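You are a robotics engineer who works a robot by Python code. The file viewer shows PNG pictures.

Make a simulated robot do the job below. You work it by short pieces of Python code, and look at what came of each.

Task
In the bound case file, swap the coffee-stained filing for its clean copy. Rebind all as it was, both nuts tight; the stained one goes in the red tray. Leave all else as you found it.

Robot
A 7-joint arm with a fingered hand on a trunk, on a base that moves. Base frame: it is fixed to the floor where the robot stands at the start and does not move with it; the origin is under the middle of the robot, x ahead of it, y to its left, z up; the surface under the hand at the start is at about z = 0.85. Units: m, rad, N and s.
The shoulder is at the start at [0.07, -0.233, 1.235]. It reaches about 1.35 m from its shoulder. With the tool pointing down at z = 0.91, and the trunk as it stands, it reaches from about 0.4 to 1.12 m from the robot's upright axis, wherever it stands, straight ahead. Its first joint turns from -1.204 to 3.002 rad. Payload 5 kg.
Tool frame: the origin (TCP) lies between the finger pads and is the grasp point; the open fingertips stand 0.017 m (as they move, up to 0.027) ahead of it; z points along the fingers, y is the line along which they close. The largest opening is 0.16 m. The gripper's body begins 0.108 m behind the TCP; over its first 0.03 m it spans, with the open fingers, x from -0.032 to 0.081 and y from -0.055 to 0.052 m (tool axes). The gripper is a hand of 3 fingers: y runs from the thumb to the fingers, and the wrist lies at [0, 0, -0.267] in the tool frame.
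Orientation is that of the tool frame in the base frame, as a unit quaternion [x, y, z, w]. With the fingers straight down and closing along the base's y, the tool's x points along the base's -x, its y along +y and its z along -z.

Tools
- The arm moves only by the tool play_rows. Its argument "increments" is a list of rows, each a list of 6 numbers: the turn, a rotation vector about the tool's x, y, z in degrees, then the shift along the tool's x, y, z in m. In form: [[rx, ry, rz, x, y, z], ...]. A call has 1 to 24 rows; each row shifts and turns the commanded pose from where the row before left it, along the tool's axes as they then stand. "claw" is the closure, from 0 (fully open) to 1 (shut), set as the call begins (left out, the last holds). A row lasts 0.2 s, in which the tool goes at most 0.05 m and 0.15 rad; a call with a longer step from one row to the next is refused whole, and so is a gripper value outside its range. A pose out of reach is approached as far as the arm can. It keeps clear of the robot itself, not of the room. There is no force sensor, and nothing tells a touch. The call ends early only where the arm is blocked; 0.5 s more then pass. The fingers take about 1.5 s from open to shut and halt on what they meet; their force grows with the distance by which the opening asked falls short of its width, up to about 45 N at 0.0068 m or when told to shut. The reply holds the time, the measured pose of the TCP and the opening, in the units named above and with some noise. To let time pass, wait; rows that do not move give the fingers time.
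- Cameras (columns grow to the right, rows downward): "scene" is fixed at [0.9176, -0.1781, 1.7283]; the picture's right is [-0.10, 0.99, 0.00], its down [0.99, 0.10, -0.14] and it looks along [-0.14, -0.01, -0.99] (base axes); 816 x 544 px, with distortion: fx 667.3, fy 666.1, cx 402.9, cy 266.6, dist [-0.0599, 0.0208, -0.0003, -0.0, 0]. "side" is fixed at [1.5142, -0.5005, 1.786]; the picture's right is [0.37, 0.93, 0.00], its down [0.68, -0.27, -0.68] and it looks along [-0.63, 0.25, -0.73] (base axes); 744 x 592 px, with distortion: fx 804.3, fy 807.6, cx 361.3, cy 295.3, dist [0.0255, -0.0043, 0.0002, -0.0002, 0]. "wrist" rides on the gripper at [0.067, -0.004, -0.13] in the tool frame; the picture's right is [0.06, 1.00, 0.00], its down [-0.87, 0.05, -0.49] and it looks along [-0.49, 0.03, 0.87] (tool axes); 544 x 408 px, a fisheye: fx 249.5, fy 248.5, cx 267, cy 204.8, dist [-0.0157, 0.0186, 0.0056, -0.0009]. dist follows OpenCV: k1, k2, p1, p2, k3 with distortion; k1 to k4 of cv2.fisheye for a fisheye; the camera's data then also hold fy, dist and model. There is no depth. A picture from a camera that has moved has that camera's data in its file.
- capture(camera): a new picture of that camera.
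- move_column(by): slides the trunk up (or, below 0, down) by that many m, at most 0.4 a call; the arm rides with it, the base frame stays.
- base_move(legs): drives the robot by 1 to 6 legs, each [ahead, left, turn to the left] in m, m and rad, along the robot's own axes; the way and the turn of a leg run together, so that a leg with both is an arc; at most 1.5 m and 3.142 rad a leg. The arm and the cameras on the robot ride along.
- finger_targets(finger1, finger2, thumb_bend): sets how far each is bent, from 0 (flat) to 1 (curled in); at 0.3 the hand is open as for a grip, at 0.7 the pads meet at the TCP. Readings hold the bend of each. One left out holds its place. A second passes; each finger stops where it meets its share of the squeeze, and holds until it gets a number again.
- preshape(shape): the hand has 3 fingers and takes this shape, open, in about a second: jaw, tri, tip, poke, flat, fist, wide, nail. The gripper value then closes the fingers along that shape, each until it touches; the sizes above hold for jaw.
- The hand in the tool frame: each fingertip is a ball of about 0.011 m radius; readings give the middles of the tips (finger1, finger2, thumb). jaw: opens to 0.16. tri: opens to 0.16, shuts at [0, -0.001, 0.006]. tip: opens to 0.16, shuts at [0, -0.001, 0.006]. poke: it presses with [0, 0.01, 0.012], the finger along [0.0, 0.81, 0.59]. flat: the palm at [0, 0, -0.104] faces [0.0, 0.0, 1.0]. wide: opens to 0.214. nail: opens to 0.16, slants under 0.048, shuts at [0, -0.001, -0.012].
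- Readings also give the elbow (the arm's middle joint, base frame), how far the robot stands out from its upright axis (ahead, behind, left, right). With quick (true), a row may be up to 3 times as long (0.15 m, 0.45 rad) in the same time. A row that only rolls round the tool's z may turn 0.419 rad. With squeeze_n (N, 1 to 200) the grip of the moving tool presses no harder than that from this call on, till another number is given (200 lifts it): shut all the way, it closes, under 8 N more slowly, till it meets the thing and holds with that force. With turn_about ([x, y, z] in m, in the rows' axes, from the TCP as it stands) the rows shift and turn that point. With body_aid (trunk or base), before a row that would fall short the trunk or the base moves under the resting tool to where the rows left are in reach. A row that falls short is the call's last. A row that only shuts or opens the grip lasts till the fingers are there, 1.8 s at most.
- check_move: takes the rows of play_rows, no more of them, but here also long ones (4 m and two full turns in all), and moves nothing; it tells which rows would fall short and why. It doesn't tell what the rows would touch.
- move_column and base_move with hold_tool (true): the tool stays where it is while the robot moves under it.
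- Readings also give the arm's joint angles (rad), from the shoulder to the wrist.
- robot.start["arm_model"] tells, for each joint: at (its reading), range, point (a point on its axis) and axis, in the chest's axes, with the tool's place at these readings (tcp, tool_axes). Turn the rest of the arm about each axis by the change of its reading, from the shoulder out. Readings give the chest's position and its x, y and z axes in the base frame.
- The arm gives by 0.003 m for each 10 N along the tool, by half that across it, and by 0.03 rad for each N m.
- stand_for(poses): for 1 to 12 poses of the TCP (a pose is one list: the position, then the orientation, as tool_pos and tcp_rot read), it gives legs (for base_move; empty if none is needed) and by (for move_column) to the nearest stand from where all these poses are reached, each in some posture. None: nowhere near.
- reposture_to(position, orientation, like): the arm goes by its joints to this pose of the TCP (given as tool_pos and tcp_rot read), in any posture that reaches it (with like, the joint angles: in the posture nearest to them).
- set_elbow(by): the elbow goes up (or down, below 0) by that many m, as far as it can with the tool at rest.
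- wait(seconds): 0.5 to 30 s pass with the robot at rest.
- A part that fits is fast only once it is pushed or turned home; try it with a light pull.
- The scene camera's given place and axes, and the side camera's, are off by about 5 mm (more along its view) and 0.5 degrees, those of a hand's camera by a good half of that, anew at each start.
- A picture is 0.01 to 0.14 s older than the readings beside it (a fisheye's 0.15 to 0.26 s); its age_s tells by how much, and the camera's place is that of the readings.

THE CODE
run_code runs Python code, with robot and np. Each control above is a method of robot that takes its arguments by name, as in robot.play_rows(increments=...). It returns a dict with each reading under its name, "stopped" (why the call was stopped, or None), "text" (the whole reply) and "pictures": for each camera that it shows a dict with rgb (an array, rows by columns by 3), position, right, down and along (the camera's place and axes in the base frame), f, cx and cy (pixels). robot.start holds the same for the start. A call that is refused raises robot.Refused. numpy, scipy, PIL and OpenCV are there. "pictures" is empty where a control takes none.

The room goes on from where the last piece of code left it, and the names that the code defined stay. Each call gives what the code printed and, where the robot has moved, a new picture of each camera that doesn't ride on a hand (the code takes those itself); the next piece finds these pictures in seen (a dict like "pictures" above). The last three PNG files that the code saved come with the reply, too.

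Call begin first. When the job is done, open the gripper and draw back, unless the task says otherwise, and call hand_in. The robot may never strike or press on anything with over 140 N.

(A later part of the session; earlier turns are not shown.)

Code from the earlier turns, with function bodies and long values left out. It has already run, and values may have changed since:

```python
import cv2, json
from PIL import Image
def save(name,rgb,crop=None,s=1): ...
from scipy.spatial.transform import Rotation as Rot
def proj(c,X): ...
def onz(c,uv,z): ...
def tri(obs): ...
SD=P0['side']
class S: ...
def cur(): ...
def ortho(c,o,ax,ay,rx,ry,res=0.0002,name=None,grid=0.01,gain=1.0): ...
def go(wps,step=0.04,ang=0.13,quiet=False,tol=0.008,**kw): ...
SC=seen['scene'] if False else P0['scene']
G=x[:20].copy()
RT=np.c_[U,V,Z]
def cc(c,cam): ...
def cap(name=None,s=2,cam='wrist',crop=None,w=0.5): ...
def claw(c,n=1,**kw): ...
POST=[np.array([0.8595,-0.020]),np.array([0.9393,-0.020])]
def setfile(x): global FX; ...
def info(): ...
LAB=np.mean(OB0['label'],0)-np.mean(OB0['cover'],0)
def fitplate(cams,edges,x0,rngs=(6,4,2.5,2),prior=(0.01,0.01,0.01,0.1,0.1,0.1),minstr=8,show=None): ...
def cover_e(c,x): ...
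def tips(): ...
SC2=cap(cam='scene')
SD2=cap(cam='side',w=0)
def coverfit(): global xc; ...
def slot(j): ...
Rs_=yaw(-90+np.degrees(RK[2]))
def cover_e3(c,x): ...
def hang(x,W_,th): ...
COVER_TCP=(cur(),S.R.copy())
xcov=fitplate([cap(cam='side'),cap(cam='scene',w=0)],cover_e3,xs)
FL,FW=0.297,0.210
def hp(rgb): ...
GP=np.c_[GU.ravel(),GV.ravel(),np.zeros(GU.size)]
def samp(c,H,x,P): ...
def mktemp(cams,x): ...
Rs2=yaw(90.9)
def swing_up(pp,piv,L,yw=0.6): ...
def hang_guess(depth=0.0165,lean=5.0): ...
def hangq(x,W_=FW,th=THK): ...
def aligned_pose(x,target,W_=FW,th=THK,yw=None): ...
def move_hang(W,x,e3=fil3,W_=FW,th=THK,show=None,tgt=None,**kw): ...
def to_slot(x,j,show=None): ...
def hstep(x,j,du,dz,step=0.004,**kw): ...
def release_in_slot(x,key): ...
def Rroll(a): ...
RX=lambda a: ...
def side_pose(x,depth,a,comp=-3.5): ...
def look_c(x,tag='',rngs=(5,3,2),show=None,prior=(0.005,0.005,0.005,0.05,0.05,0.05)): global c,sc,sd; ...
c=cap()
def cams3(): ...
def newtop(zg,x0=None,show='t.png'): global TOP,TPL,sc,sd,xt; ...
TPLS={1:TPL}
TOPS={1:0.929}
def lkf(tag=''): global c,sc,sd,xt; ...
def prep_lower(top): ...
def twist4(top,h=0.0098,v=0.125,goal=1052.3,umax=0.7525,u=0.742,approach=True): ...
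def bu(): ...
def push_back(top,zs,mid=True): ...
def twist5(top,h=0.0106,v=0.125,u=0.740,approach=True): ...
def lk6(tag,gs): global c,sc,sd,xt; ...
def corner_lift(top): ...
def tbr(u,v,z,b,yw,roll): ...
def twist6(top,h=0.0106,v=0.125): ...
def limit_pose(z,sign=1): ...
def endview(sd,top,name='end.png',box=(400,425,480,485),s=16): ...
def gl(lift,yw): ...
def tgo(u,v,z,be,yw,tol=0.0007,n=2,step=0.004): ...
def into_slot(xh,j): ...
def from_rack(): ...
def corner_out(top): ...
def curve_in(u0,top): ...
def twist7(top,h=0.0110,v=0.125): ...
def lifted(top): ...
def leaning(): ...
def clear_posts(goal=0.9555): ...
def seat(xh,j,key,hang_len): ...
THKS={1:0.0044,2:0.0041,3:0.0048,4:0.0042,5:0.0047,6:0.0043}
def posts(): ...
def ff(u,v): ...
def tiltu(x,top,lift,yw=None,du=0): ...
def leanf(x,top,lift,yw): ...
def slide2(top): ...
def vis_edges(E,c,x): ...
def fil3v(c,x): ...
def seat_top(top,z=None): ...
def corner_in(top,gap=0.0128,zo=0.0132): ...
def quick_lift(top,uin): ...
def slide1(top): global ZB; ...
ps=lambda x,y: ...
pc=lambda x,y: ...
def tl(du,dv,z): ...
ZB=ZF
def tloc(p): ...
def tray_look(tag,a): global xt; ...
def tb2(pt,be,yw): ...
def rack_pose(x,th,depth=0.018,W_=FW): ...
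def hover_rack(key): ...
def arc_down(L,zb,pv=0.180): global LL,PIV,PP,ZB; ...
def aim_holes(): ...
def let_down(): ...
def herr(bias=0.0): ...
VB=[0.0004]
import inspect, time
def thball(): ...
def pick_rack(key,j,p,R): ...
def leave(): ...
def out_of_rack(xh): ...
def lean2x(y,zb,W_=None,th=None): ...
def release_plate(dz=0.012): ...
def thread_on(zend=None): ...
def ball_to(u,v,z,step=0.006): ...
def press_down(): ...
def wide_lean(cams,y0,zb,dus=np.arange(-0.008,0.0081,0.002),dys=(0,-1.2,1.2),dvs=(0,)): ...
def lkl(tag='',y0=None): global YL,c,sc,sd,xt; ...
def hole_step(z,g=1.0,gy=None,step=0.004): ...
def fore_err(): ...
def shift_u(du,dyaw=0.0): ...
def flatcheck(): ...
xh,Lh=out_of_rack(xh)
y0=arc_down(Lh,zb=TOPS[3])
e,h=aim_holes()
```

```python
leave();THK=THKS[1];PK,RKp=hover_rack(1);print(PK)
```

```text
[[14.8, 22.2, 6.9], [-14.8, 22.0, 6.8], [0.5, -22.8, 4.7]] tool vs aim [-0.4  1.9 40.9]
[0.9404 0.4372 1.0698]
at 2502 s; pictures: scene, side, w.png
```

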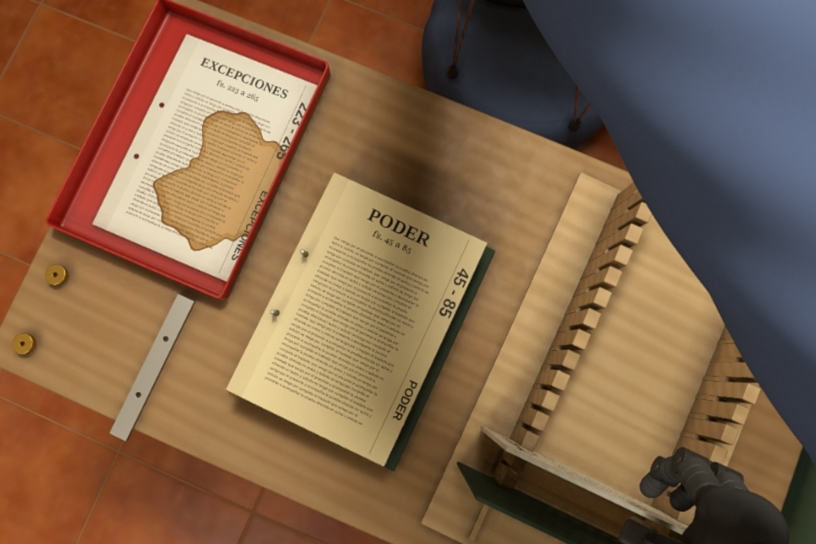

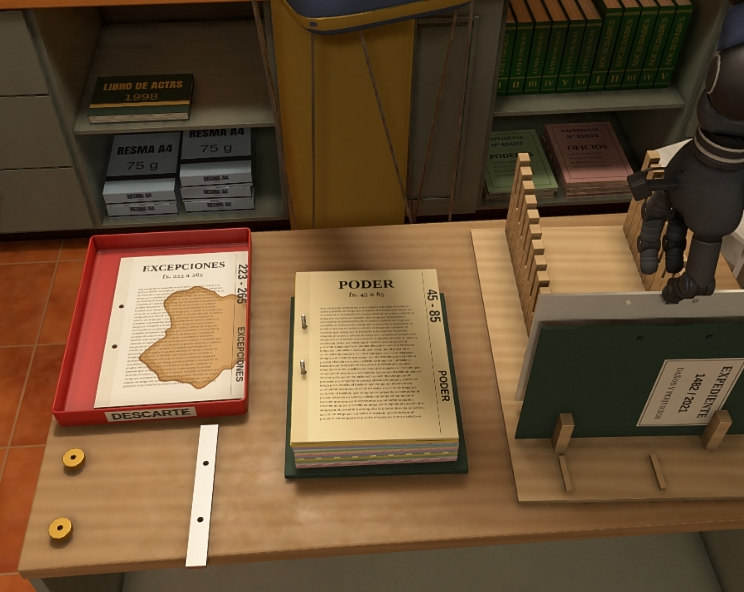

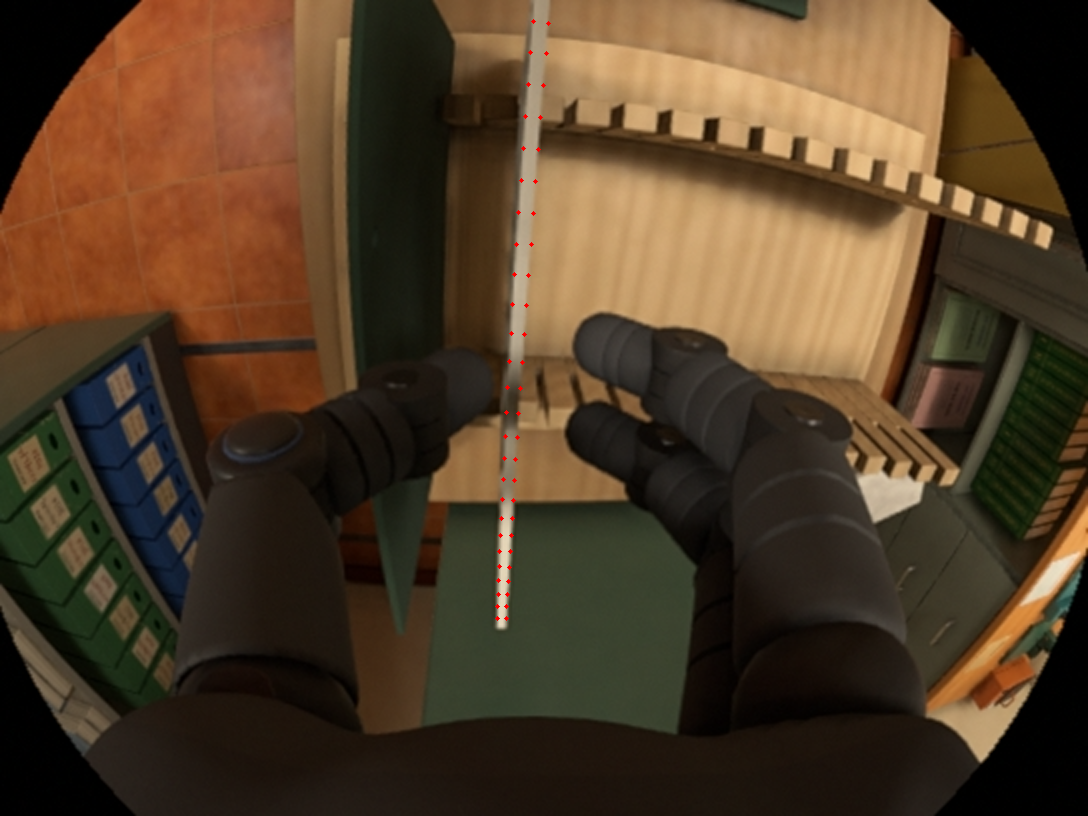

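```python
PK=PK+[0,0,0.0035]
xh=pick_rack(1,2,PK,RKp)
m,d,t=hangq(xh,FW,THK)
assert m[2]-slot(2)[2]>0.025 and abs(m[0]-slot(2)[0])<0.014
xh,Lh=out_of_rack(xh)
```

```text
[[14.7, 8.4, 6.7], [-15.3, 8.6, 5.5], [0.4, -10.5, 3.9]] 0.0014
bottom [945.9 437.9 886.3] yaw 0.78 roll 0.0 lean -1.65
     sd [0.09 0.08 0.17] [0.06 0.05 0.06] inl 98/109 vs carried [ 2.1  0.4 -3.5] vs slot [  0.9  -0.3 -50.9] gap 0.001
bottom [945.  437.2 975.1] yaw 0.95 roll 0.05 lean -1.53
     sd [0.08 0.08 0.17] [0.06 0.05 0.06] inl 97/102 vs carried [-0.9 -0.7  3.8] vs slot [ 0.  -1.  37.9] gap 0.0009
bottom [895.8 111.6 995.1] yaw 0.59 roll 0.38 lean -4.05
     sd [0.05 0.07 0.09] [0.04 0.03 0.04] inl 152/167 vs carried [ 2.   1.  -0.2]  gap 0.0012
lean start 5 sd [0.05 0.07 0.09] [0.04 0.03 0.04] inl 151/166
bottom [895.6 111.7 995.1] yaw 0.63 roll 0.33 lean -3.97
pinch pt [ 883.6  108.9 1186. ] bottom [895.6 111.7 995.1] len 0.191252233530996 [[14.7, 8.4, 6.7], [-15.3, 8.6, 5.5], [0.4, -10.5, 3.9]]
at 2516 s; pictures: scene, side, h.png
```

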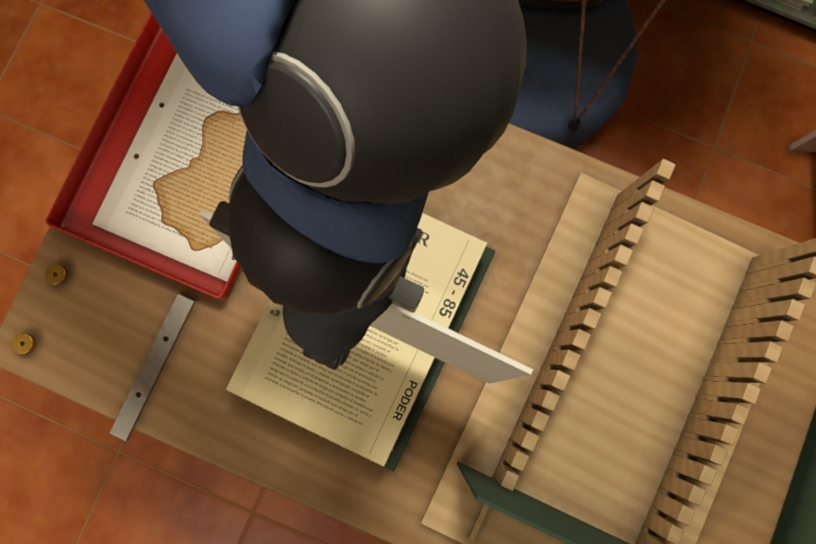

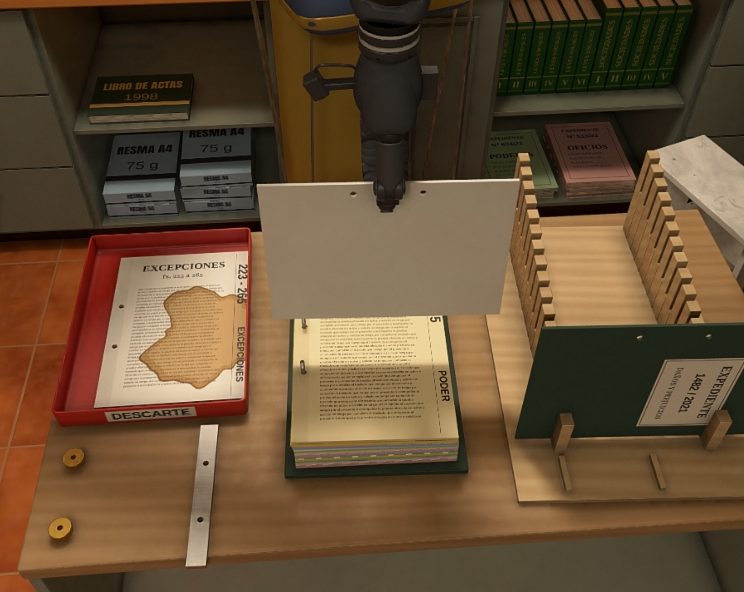

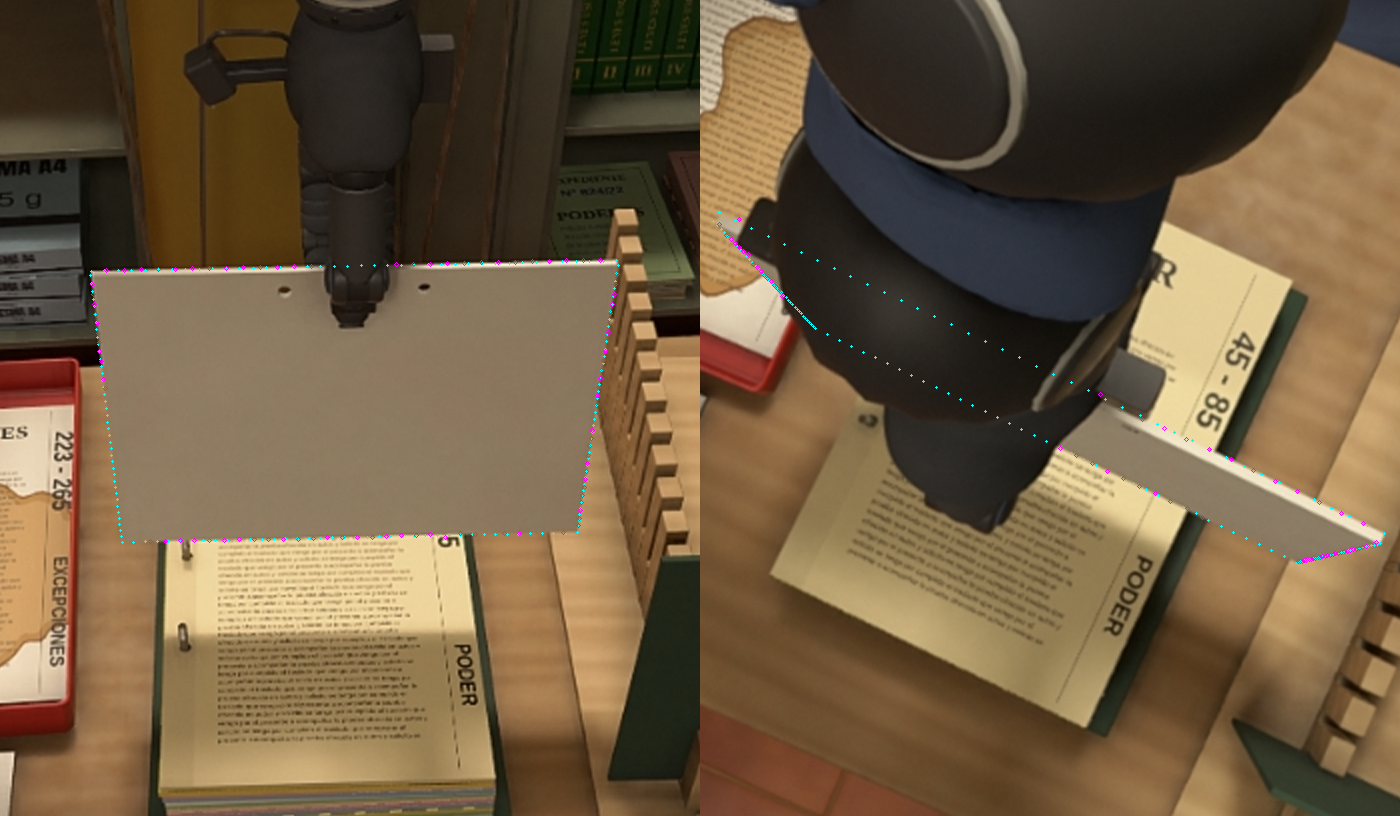

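```python
TPL=TPLS[1];THK=0.0044
y0=arc_down(Lh,zb=TOPS[2]);lkl('',y0)
e,h=herr();print(np.round(e*1000,1),'fore',fore_err())
assert S.lq<0.6 and abs(e[0])<0.008 and abs(e[1])<0.009 and abs(np.degrees(YL[3])-26)<2
claw(1,1,squeeze_n=20);VB[0]=0
e,h=hole_step(0.990,0.6)
e,h=aim_holes()
save('w.png',c['rgb'],None,2)
```

```text
thumb [896.   -1.5 988.7] [-11.8, 4.4] yaw,tilt [ 0.12 25.48] holes [[858.0, 3.5, 1009.0], [938.0, 3.7, 1009.0]] spine [ 898.    -7.1 1019. ] q 0.48 base [-8.95 -1.48  0.99]
[-5.  -3.3 19.8] fore 0.008612356429749779
 thumb [893.4  -2.3 969.9] [-12.7, 4.3] yaw,tilt [-0.82 19.1 ] holes [[854.9, 2.8, 988.8], [934.9, 1.7, 988.8]] spine [894.7  -9.5 997.6] q 0.44 base [-8.95 -1.49  0.98]
     err u,v [-1.9 -2.2] yaw 2.08 z 988.8
 thumb [893.3  -5.8 955.1] [-12.7, 4.3] yaw,tilt [-0.28 14.51] holes [[853.4, 0.7, 973.8], [933.4, 0.3, 973.8]] spine [893.3 -12.  981.6] q 0.41 base [-8.93 -1.5   0.99]
     err u,v [-0.4 -0.2] yaw 1.53 z 973.8
 thumb [893.   -5.4 945.9] [-12.7, 4.3] yaw,tilt [ 0.66 11.8 ] holes [[853.2, 0.2, 964.8], [933.2, 1.1, 964.8]] spine [893.3 -12.2 972. ] q 0.39 base [-8.94 -1.5   0.98]
     err u,v [-0.2 -0.3] yaw 0.59 z 964.8
 thumb [893.   -4.7 941.5] [-12.7, 4.3] yaw,tilt [ 1.77 10.41] holes [[853.2, -0.1, 960.1], [933.1, 2.4, 960.1]] spine [893.6 -11.8 967. ] q 0.39 base [-8.92 -1.5   0.98]
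     err u,v [-0.2 -0.8] yaw -0.51 z 960.1
 thumb [892.1  -6.3 939.4] [-12.7, 4.3] yaw,tilt [1.72 9.55] holes [[852.7, -0.7, 957.2], [932.6, 1.7, 957.2]] spine [893.  -12.6 963.9] q 0.38 base [-8.94 -1.5   0.98]
     err u,v [ 0.3 -0.1] yaw -0.47 z 957.2
 thumb [892.7  -6.7 936.2] [-12.7, 4.3] yaw,tilt [1.76 8.72] holes [[852.7, -1.1, 954.4], [932.7, 1.3, 954.4]] spine [893.1 -13.1 960.9] q 0.37 base [-8.92 -1.5   0.98]
     err u,v [0.3 0.4] yaw -0.5 z 954.4
 thumb [892.   -6.4 936.1] [-12.7, 4.3] yaw,tilt [1.78 8.59] holes [[852.7, -0.9, 954.0], [932.6, 1.6, 954.0]] spine [893.  -12.8 960.4] q 0.37 base [-8.92 -1.51  0.98]
     err u,v [0.4 0.1] yaw -0.53 z 954.0
at 2538 s; pictures: scene, side, w.png
```

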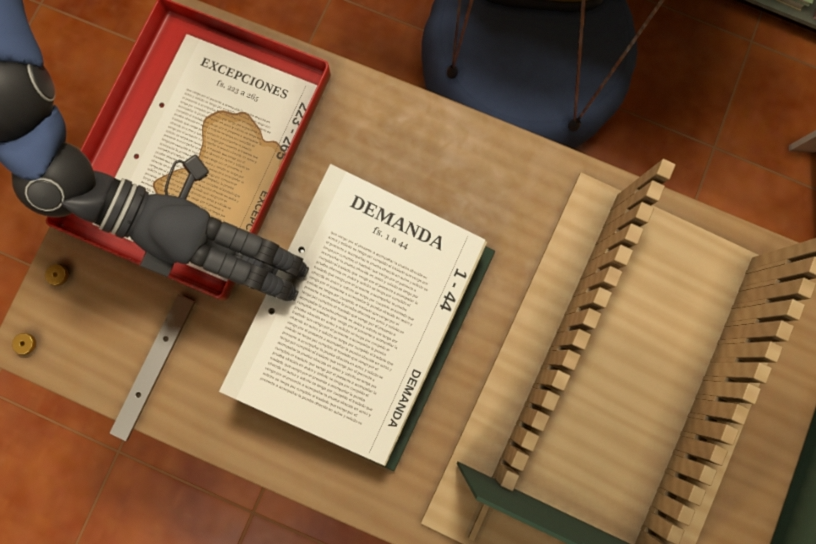

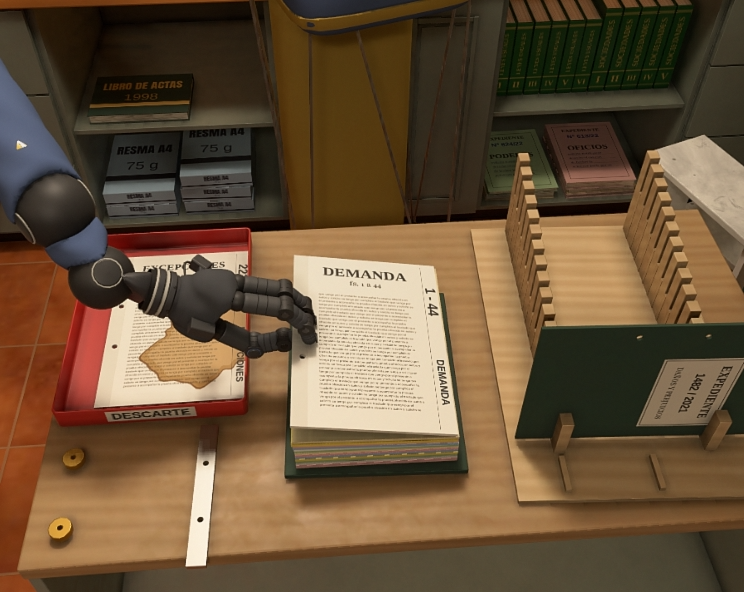

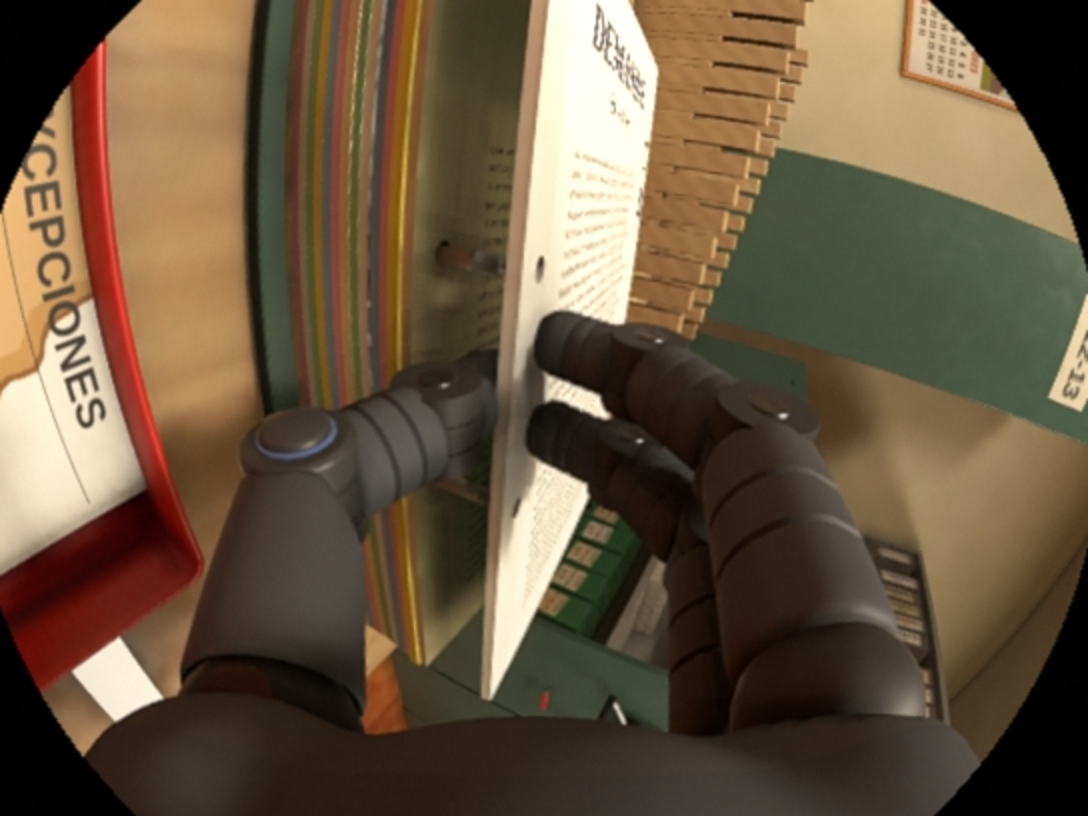

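```python
for z in (0.950,0.9472,0.9452):
    e,h=hole_step(z,0.6,gy=0,step=0.002);print(np.round(thball()*1000,1),tips())
save('w.png',c['rgb'],None,2)
```

```text
thumb [892.8  -6.  932. ] [-12.7, 4.3] yaw,tilt [2.09 7.51] holes [[853.5, -0.8, 950.3], [933.5, 2.1, 950.3]] spine [894.  -12.7 956.5] q 0.36 base [-8.93 -1.52  0.99]
     err u,v [-0.5 -0.1] yaw -0.84 z 950.3
[891.5  -0.5 941.6] [[14.8, 9.3, 5.0], [-14.3, 9.0, 4.8], [-0.1, -12.7, 4.3]]
 thumb [891.7  -4.8 928.8] [-11.7, 4.2] yaw,tilt [1.89 6.82] holes [[852.5, -0.0, 948.0], [932.5, 2.6, 948.0]] spine [893.  -12.1 954. ] q 0.36 base [-8.94 -1.5   0.98]
     err u,v [ 0.4 -0.7] yaw -0.64 z 948.0
[891.    1.4 939.6] [[14.8, 9.3, 5.0], [-14.3, 9.0, 4.8], [1.1, -11.7, 4.2]]
 thumb [892.7  -5.9 925.5] [-10.1, 4.0] yaw,tilt [1.84 5.75] holes [[853.2, -0.4, 944.3], [933.1, 2.2, 944.3]] spine [893.6 -12.6 950.1] q 0.35 base [-8.95 -1.5   0.98]
     err u,v [-0.2 -0.3] yaw -0.59 z 944.3
[891.8   0.3 938.5] [[14.8, 9.3, 5.0], [-15.3, 8.5, 6.0], [0.0, -10.1, 4.0]]
at 2541 s; pictures: scene, side, w.png
```

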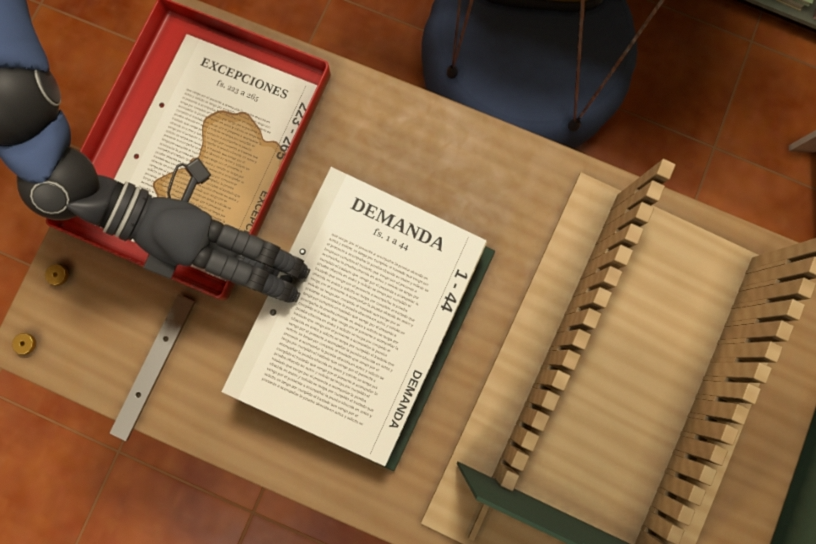

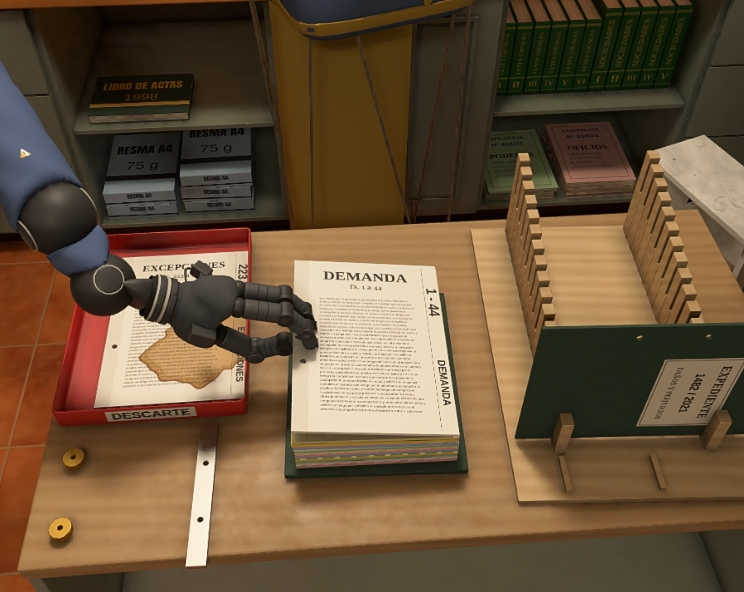

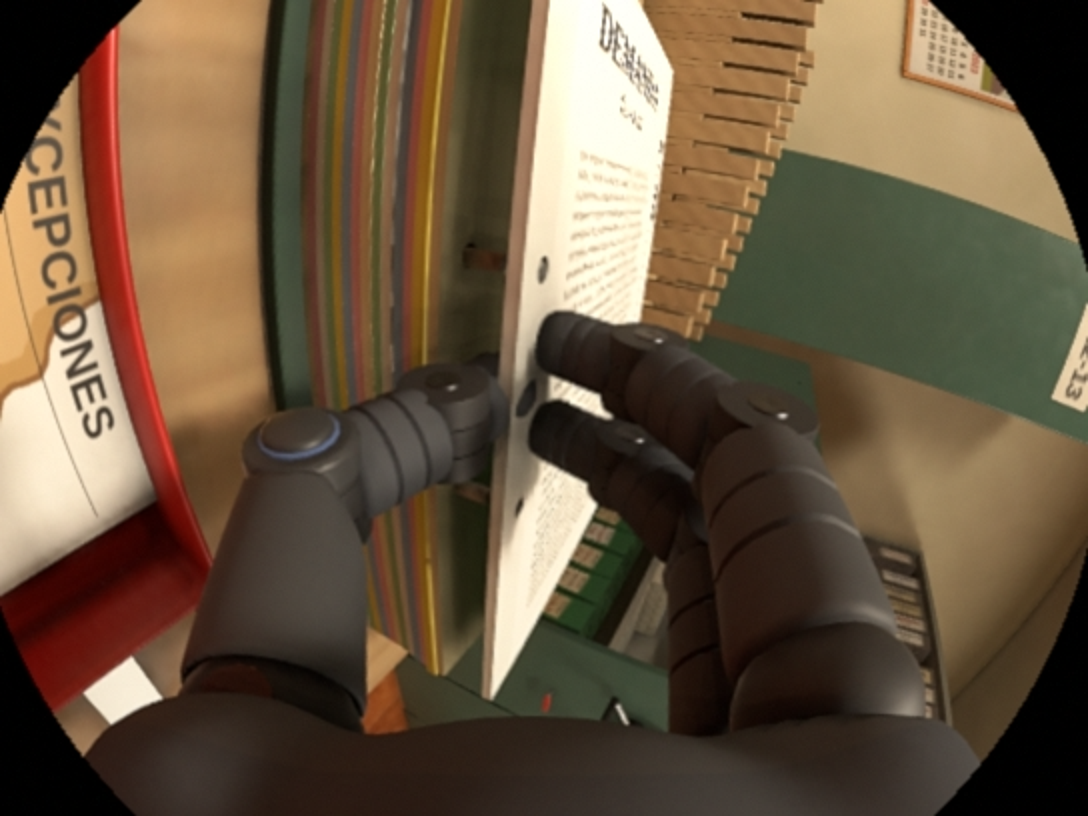

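```python
go([(cur()+[0,0,-0.0025],None)],step=0.002,quiet=True,claw=1,squeeze_n=8);lkl('low');print(np.round(thball()*1000,1),tips())
S.last=robot.finger_targets(finger1=0.62,finger2=0.62);lkl('open');print(np.round(thball()*1000,1),tips())
save('w.png',c['rgb'],None,2)
```

```text
low thumb [892.4  -7.5 923.9] [-10.1, 4.0] yaw,tilt [1.33 5.24] holes [[853.0, 0.3, 942.6], [933.0, 2.2, 942.6]] spine [893.3 -12.3 948.3] q 0.36 base [-8.94 -1.4   0.97]
[892.1  -1.5 935.6] [[14.8, 10.2, 5.8], [-14.7, 8.8, 5.7], [0.0, -10.1, 4.0]]
open thumb [892.6  -7.2 923.9] [-10.1, 4.0] yaw,tilt [1.23 5.72] holes [[853.0, 0.4, 944.2], [933.0, 2.1, 944.2]] spine [893.3 -12.3 950. ] q 0.37 base [-8.92 -1.41  0.98]
[892.2  -1.8 935.3] [[15.0, 25.3, 6.1], [-14.3, 24.8, 5.4], [0.0, -10.1, 4.0]]
at 2545 s; pictures: scene, side, w.png
```

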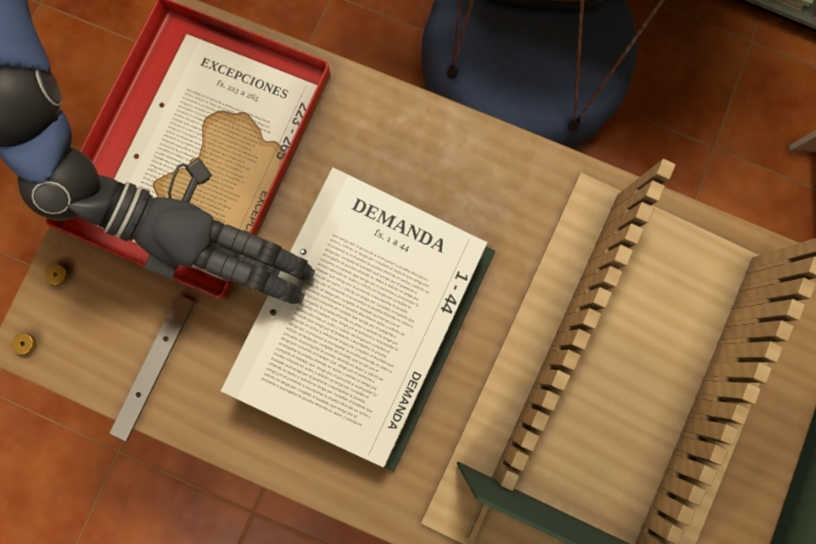

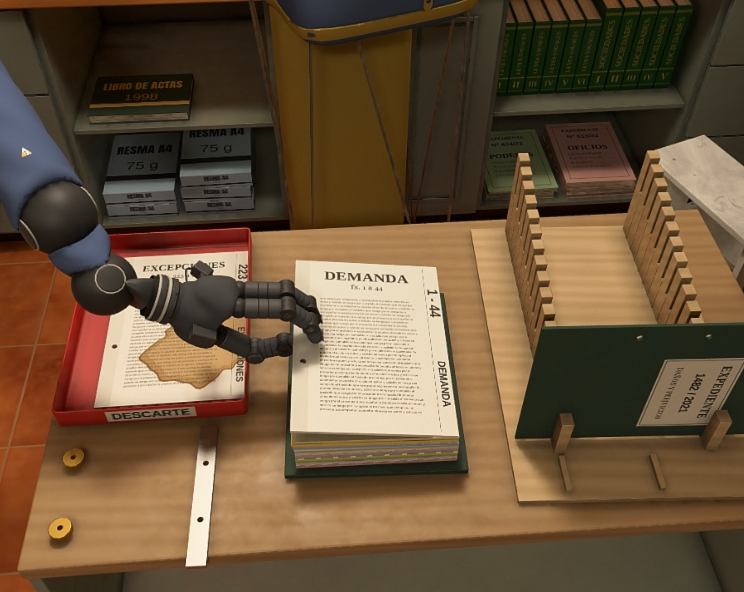

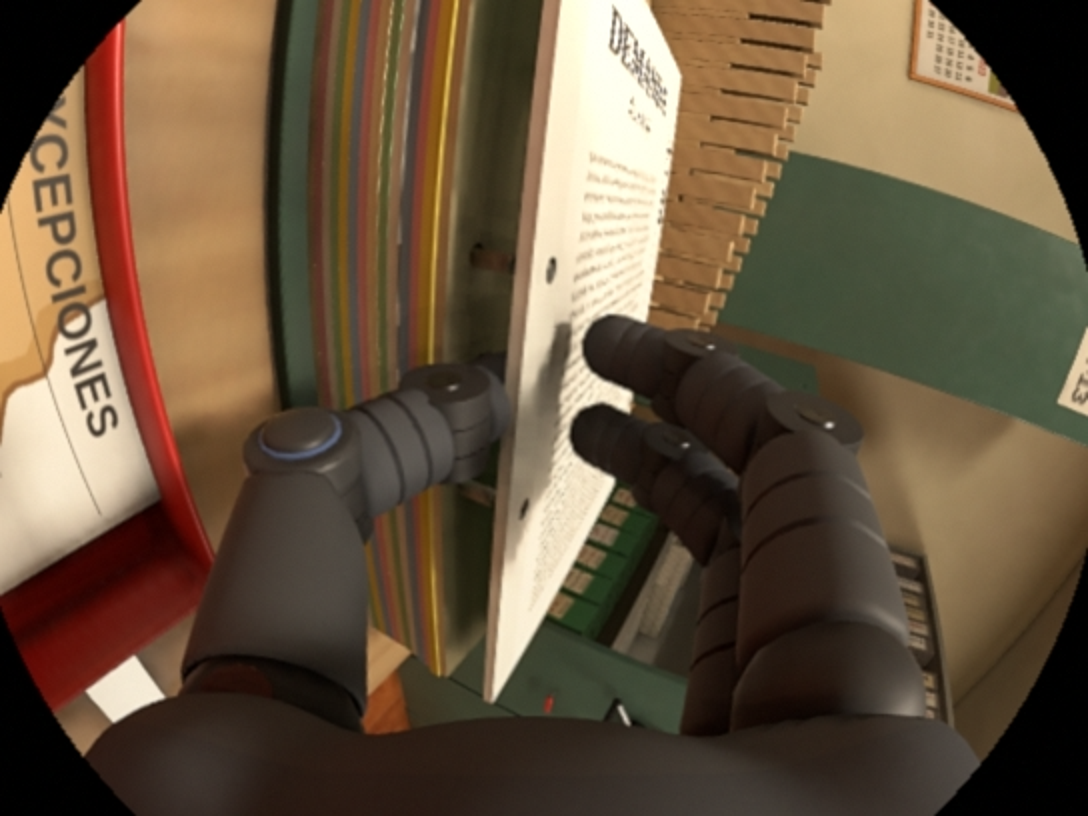

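```python
for dv in (-0.005,-0.006,-0.006,-0.006,-0.008):
    b=thball();go([(cur()+[0,dv,np.clip(0.5*(ZB+0.011-b[2]),-0.001,0.001)],None)],step=0.003,quiet=True);lkl('out');print('   ball',np.round(thball()*1000,1))
if not flatcheck(): press_down()
save('w2.png',c['rgb'],None,2);print(flatcheck())
```

```text
out thumb [892.  -11.4 924. ] [-10.1, 4.0] yaw,tilt [1.24 5.76] holes [[853.0, -1.5, 944.4], [933.0, 0.3, 944.4]] spine [893.3 -14.1 950.1] q 0.36 base [-8.93 -1.46  0.99]
   ball [891.6  -5.4 936.4]
out thumb [892.2 -18.2 922. ] [-9.8, 2.5] yaw,tilt [1.25 5.81] holes [[853.0, -1.5, 944.5], [933.0, 0.2, 944.5]] spine [893.3 -14.1 950.3] q 0.36 base [-8.92 -1.47  1.  ]
   ball [891.8 -13.6 934.7]
out thumb [891.8 -23.3 922.7] [-11.1, 4.5] yaw,tilt [1.27 5.67] holes [[853.0, -1.5, 944.1], [933.0, 0.3, 944.1]] spine [893.3 -14.1 949.8] q 0.36 base [-8.92 -1.46  1.  ]
   ball [891.1 -17.4 932.9]
out thumb [891.7 -30.1 924. ] [-11.2, 5.2] yaw,tilt [ 1.52 -0.09] holes [[852.8, 0.3, 924.4], [932.8, 2.4, 924.4]] spine [893.1 -12.6 928.8] q 0.34 base [-8.93 -1.35  0.95]
   ball [891.1 -23.7 933.8]
out thumb [892.8 -37.  925.2] [-11.1, 3.3] yaw,tilt [ 1.52 -0.06] holes [[852.8, 0.3, 924.5], [932.8, 2.5, 924.5]] spine [893.1 -12.6 928.9] q 0.34 base [-8.94 -1.35  0.95]
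   ball [893.3 -32.5 936. ]
True
at 2552 s; pictures: scene, side, w2.png
```

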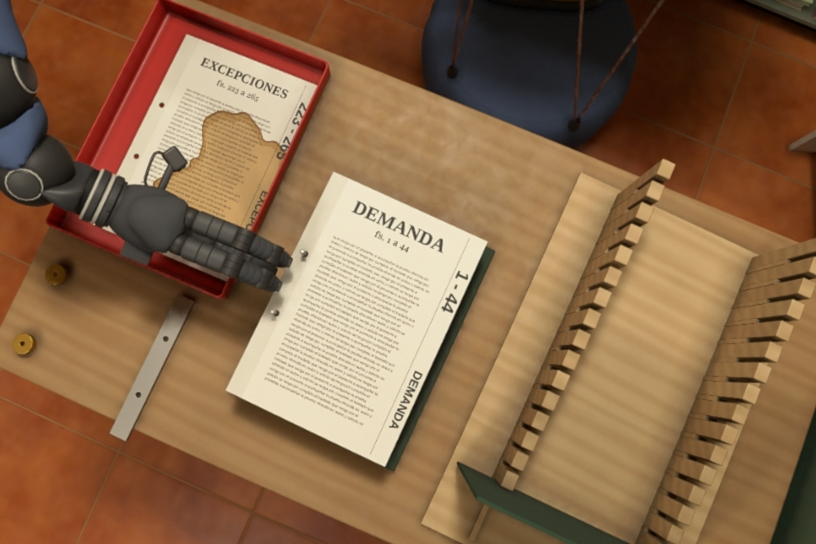

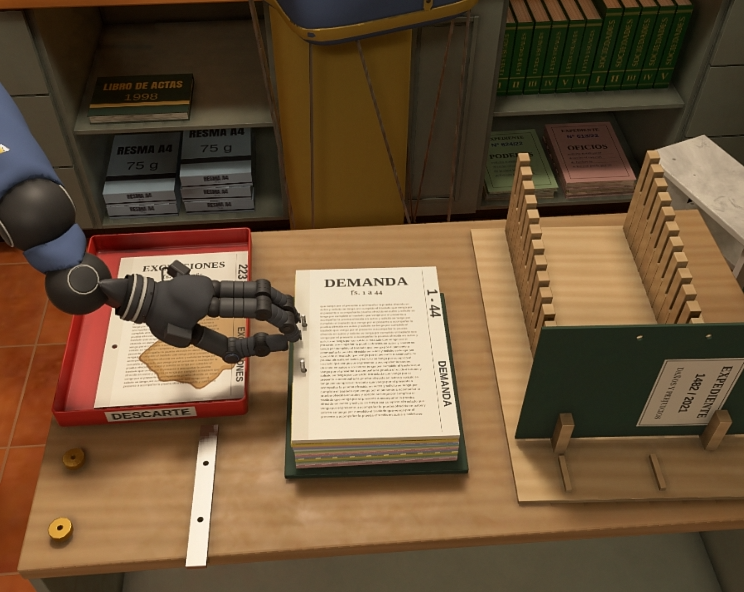

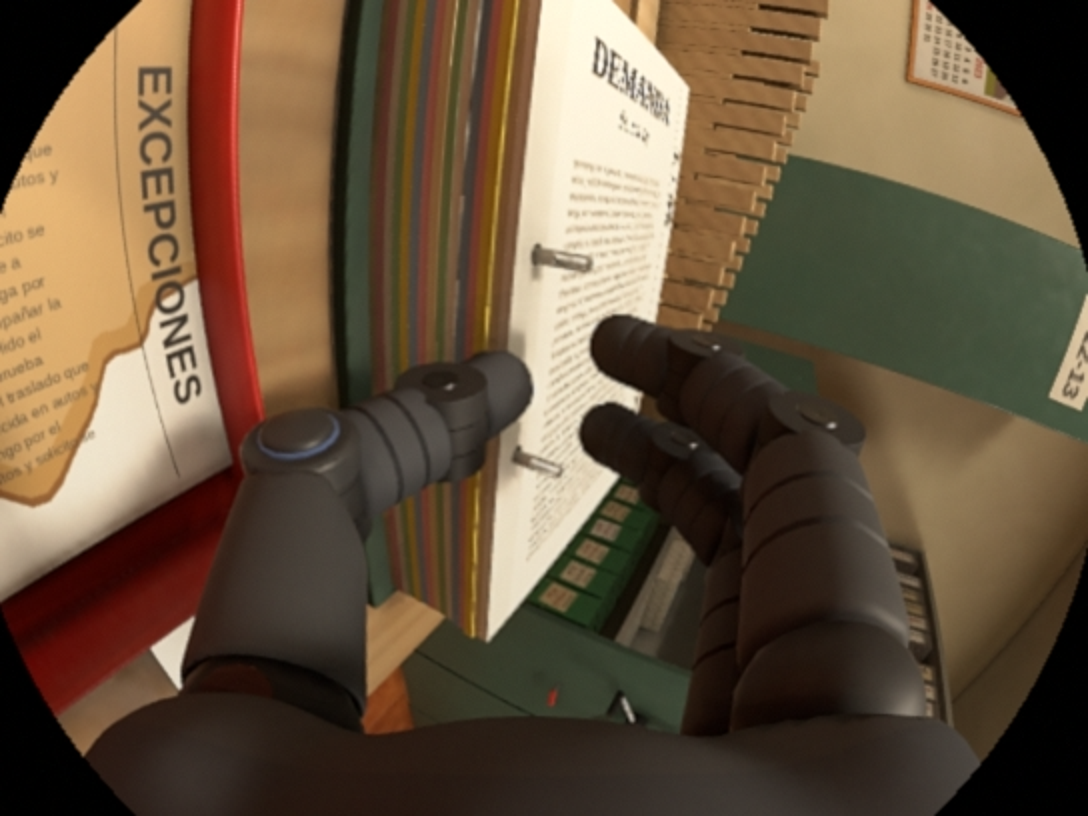

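```python
leave()
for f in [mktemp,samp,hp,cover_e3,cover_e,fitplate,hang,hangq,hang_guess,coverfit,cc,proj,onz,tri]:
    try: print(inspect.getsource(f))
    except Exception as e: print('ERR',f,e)
print('G',G,'xcov',xcov,'COVER_TCP',COVER_TCP,'FX',FX,'POST',POST)
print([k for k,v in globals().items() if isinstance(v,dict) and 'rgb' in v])
print(np.round(RT.T@Rs_,3),np.round(RT.T@Rs2,3))
```

```text
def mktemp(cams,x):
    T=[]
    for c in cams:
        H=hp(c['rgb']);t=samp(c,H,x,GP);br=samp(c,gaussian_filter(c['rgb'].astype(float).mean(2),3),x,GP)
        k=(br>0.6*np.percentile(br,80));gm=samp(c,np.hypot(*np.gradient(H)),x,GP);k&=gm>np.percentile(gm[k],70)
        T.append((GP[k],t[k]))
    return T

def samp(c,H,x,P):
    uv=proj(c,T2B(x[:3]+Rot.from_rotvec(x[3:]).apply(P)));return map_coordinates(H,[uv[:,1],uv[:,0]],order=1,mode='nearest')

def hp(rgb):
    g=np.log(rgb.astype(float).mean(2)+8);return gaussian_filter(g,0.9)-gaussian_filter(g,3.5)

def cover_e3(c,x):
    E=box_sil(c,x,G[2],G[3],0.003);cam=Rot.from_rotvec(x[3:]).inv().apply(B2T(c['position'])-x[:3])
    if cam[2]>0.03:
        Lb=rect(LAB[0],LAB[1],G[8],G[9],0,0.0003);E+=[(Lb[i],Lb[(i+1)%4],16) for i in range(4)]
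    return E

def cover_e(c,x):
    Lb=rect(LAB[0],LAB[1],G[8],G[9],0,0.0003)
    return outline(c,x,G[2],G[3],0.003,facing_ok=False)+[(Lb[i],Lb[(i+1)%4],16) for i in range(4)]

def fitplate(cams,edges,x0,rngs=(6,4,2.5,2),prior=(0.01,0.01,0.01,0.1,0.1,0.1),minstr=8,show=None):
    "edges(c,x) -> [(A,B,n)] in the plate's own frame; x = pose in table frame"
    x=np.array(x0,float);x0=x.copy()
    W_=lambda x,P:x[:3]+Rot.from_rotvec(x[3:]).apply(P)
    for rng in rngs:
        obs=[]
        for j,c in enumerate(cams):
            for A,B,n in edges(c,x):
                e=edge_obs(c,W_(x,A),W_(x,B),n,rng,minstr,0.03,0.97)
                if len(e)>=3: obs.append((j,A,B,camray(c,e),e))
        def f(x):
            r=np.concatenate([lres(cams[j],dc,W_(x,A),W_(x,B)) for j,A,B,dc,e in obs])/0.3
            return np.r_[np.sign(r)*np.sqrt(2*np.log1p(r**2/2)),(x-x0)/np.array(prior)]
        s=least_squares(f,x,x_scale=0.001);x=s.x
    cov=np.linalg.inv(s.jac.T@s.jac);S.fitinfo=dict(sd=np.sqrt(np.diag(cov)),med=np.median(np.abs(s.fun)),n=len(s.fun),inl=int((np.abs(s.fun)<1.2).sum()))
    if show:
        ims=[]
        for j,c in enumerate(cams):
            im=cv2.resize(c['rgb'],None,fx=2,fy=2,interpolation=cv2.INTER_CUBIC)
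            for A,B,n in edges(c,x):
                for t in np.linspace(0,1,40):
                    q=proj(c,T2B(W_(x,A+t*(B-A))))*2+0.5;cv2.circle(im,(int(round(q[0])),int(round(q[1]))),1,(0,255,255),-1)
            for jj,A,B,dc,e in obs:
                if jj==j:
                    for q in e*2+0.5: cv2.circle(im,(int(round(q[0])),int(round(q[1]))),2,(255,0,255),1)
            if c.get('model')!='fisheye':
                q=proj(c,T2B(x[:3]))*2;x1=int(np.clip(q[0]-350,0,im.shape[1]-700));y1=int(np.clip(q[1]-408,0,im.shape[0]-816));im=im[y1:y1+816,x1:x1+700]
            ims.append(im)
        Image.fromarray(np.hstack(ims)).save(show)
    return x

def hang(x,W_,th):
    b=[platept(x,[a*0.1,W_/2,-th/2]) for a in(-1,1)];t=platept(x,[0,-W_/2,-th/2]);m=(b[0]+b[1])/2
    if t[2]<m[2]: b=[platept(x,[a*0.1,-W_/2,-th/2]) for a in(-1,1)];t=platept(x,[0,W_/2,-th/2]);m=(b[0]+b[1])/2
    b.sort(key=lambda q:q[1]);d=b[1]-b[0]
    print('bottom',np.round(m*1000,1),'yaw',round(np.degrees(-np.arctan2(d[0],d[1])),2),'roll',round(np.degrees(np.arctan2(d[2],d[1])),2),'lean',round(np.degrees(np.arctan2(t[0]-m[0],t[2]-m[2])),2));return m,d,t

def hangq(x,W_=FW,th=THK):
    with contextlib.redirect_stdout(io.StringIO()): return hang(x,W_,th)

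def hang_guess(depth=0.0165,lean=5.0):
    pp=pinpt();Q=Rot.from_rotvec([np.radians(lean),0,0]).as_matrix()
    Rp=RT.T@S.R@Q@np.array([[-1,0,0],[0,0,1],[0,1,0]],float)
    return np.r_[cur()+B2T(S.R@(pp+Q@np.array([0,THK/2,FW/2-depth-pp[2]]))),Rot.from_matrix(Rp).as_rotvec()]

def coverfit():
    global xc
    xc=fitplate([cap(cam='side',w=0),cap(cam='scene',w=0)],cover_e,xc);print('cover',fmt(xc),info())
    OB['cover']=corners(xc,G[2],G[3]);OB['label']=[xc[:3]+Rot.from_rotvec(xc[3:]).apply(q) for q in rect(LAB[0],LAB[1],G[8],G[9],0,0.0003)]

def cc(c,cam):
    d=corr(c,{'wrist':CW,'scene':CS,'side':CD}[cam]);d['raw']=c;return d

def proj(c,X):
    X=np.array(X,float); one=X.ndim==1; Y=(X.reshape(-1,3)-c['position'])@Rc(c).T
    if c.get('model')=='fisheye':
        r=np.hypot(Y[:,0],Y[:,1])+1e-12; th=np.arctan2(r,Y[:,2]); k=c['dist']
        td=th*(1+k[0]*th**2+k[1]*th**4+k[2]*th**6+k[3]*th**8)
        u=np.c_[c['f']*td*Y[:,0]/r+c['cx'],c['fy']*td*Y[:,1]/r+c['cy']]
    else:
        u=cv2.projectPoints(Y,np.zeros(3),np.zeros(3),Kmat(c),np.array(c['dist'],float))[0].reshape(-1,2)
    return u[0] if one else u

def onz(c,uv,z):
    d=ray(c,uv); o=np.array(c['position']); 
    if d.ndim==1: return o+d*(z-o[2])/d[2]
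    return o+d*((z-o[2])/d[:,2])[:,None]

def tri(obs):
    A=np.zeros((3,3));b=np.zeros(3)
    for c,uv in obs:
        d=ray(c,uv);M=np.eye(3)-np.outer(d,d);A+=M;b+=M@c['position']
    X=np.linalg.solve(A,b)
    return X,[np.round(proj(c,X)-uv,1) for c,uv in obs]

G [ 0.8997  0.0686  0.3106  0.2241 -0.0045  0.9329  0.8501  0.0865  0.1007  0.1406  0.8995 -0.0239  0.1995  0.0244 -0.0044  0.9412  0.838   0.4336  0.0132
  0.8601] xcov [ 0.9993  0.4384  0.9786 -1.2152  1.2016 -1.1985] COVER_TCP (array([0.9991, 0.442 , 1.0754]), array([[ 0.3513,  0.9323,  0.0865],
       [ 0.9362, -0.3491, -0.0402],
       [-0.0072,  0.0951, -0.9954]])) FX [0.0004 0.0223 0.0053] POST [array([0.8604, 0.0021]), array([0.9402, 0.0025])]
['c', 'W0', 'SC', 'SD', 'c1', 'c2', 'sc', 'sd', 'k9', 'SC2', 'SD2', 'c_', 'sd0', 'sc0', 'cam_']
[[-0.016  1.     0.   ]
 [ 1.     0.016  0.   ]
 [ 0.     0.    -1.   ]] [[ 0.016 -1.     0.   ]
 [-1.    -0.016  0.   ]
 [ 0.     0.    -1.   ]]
at 2555 s; pictures: scene, side
```

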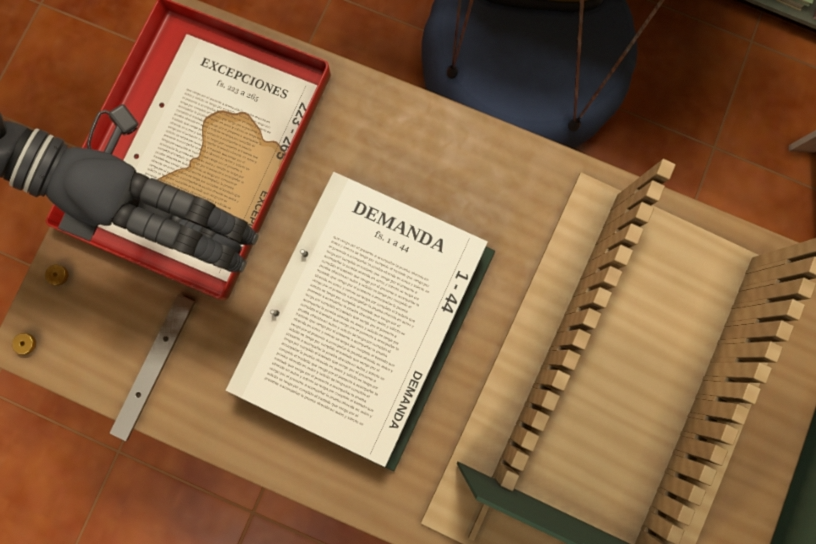

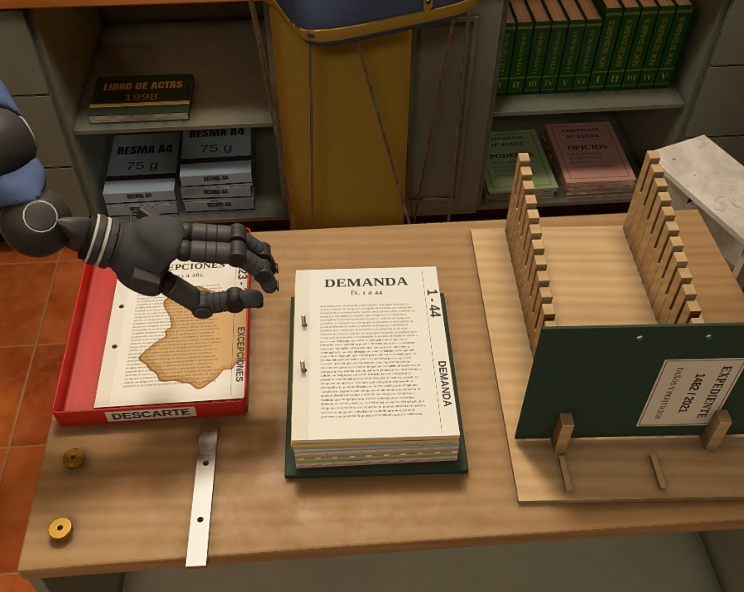

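```python
sd=cap(cam='side',w=0);sc=cap(cam='scene',w=0)
xcv=fitplate([sd,sc],cover_e3,xcov,rngs=(4,3,2),prior=(0.003,)*3+(0.02,)*3,minstr=5,show='h.png');print(xcv,info());hang(xcv,G[3],0.003)
Rv=Rot.from_rotvec(xcv[3:]).as_matrix()
ortho(sd,xcv[:3],Rv[:,0],Rv[:,1],(-0.07,0.07),(-0.12,-0.07),res=0.0001,name='o.png',grid=0.01,gain=2.0)
print(LAB,GP.min(0),GP.max(0),len(GP))
Image.fromarray(np.hstack([cv2.resize(k['rgb'],(600,440)) for k in (SC,SD,SC2,SD2)][:4])).save('st.png')
print([('raw' in k) for k in (SC,SD,SC2,SD2)])
```

```text
[ 0.9994  0.4384  0.9788 -1.2148  1.2012 -1.1984] sd [0.09 0.06 0.15] [0.05 0.05 0.04] inl 168/193
bottom [997.8 438.6 866.7] yaw 0.73 roll 0.08 lean 0.05
[-0.0497  0.0177  0.0003] [-0.138 -0.08   0.   ] [0.138 0.097 0.   ] 22015
[False, False, True, True]
at 2555 s; pictures: h.png, o.png
```

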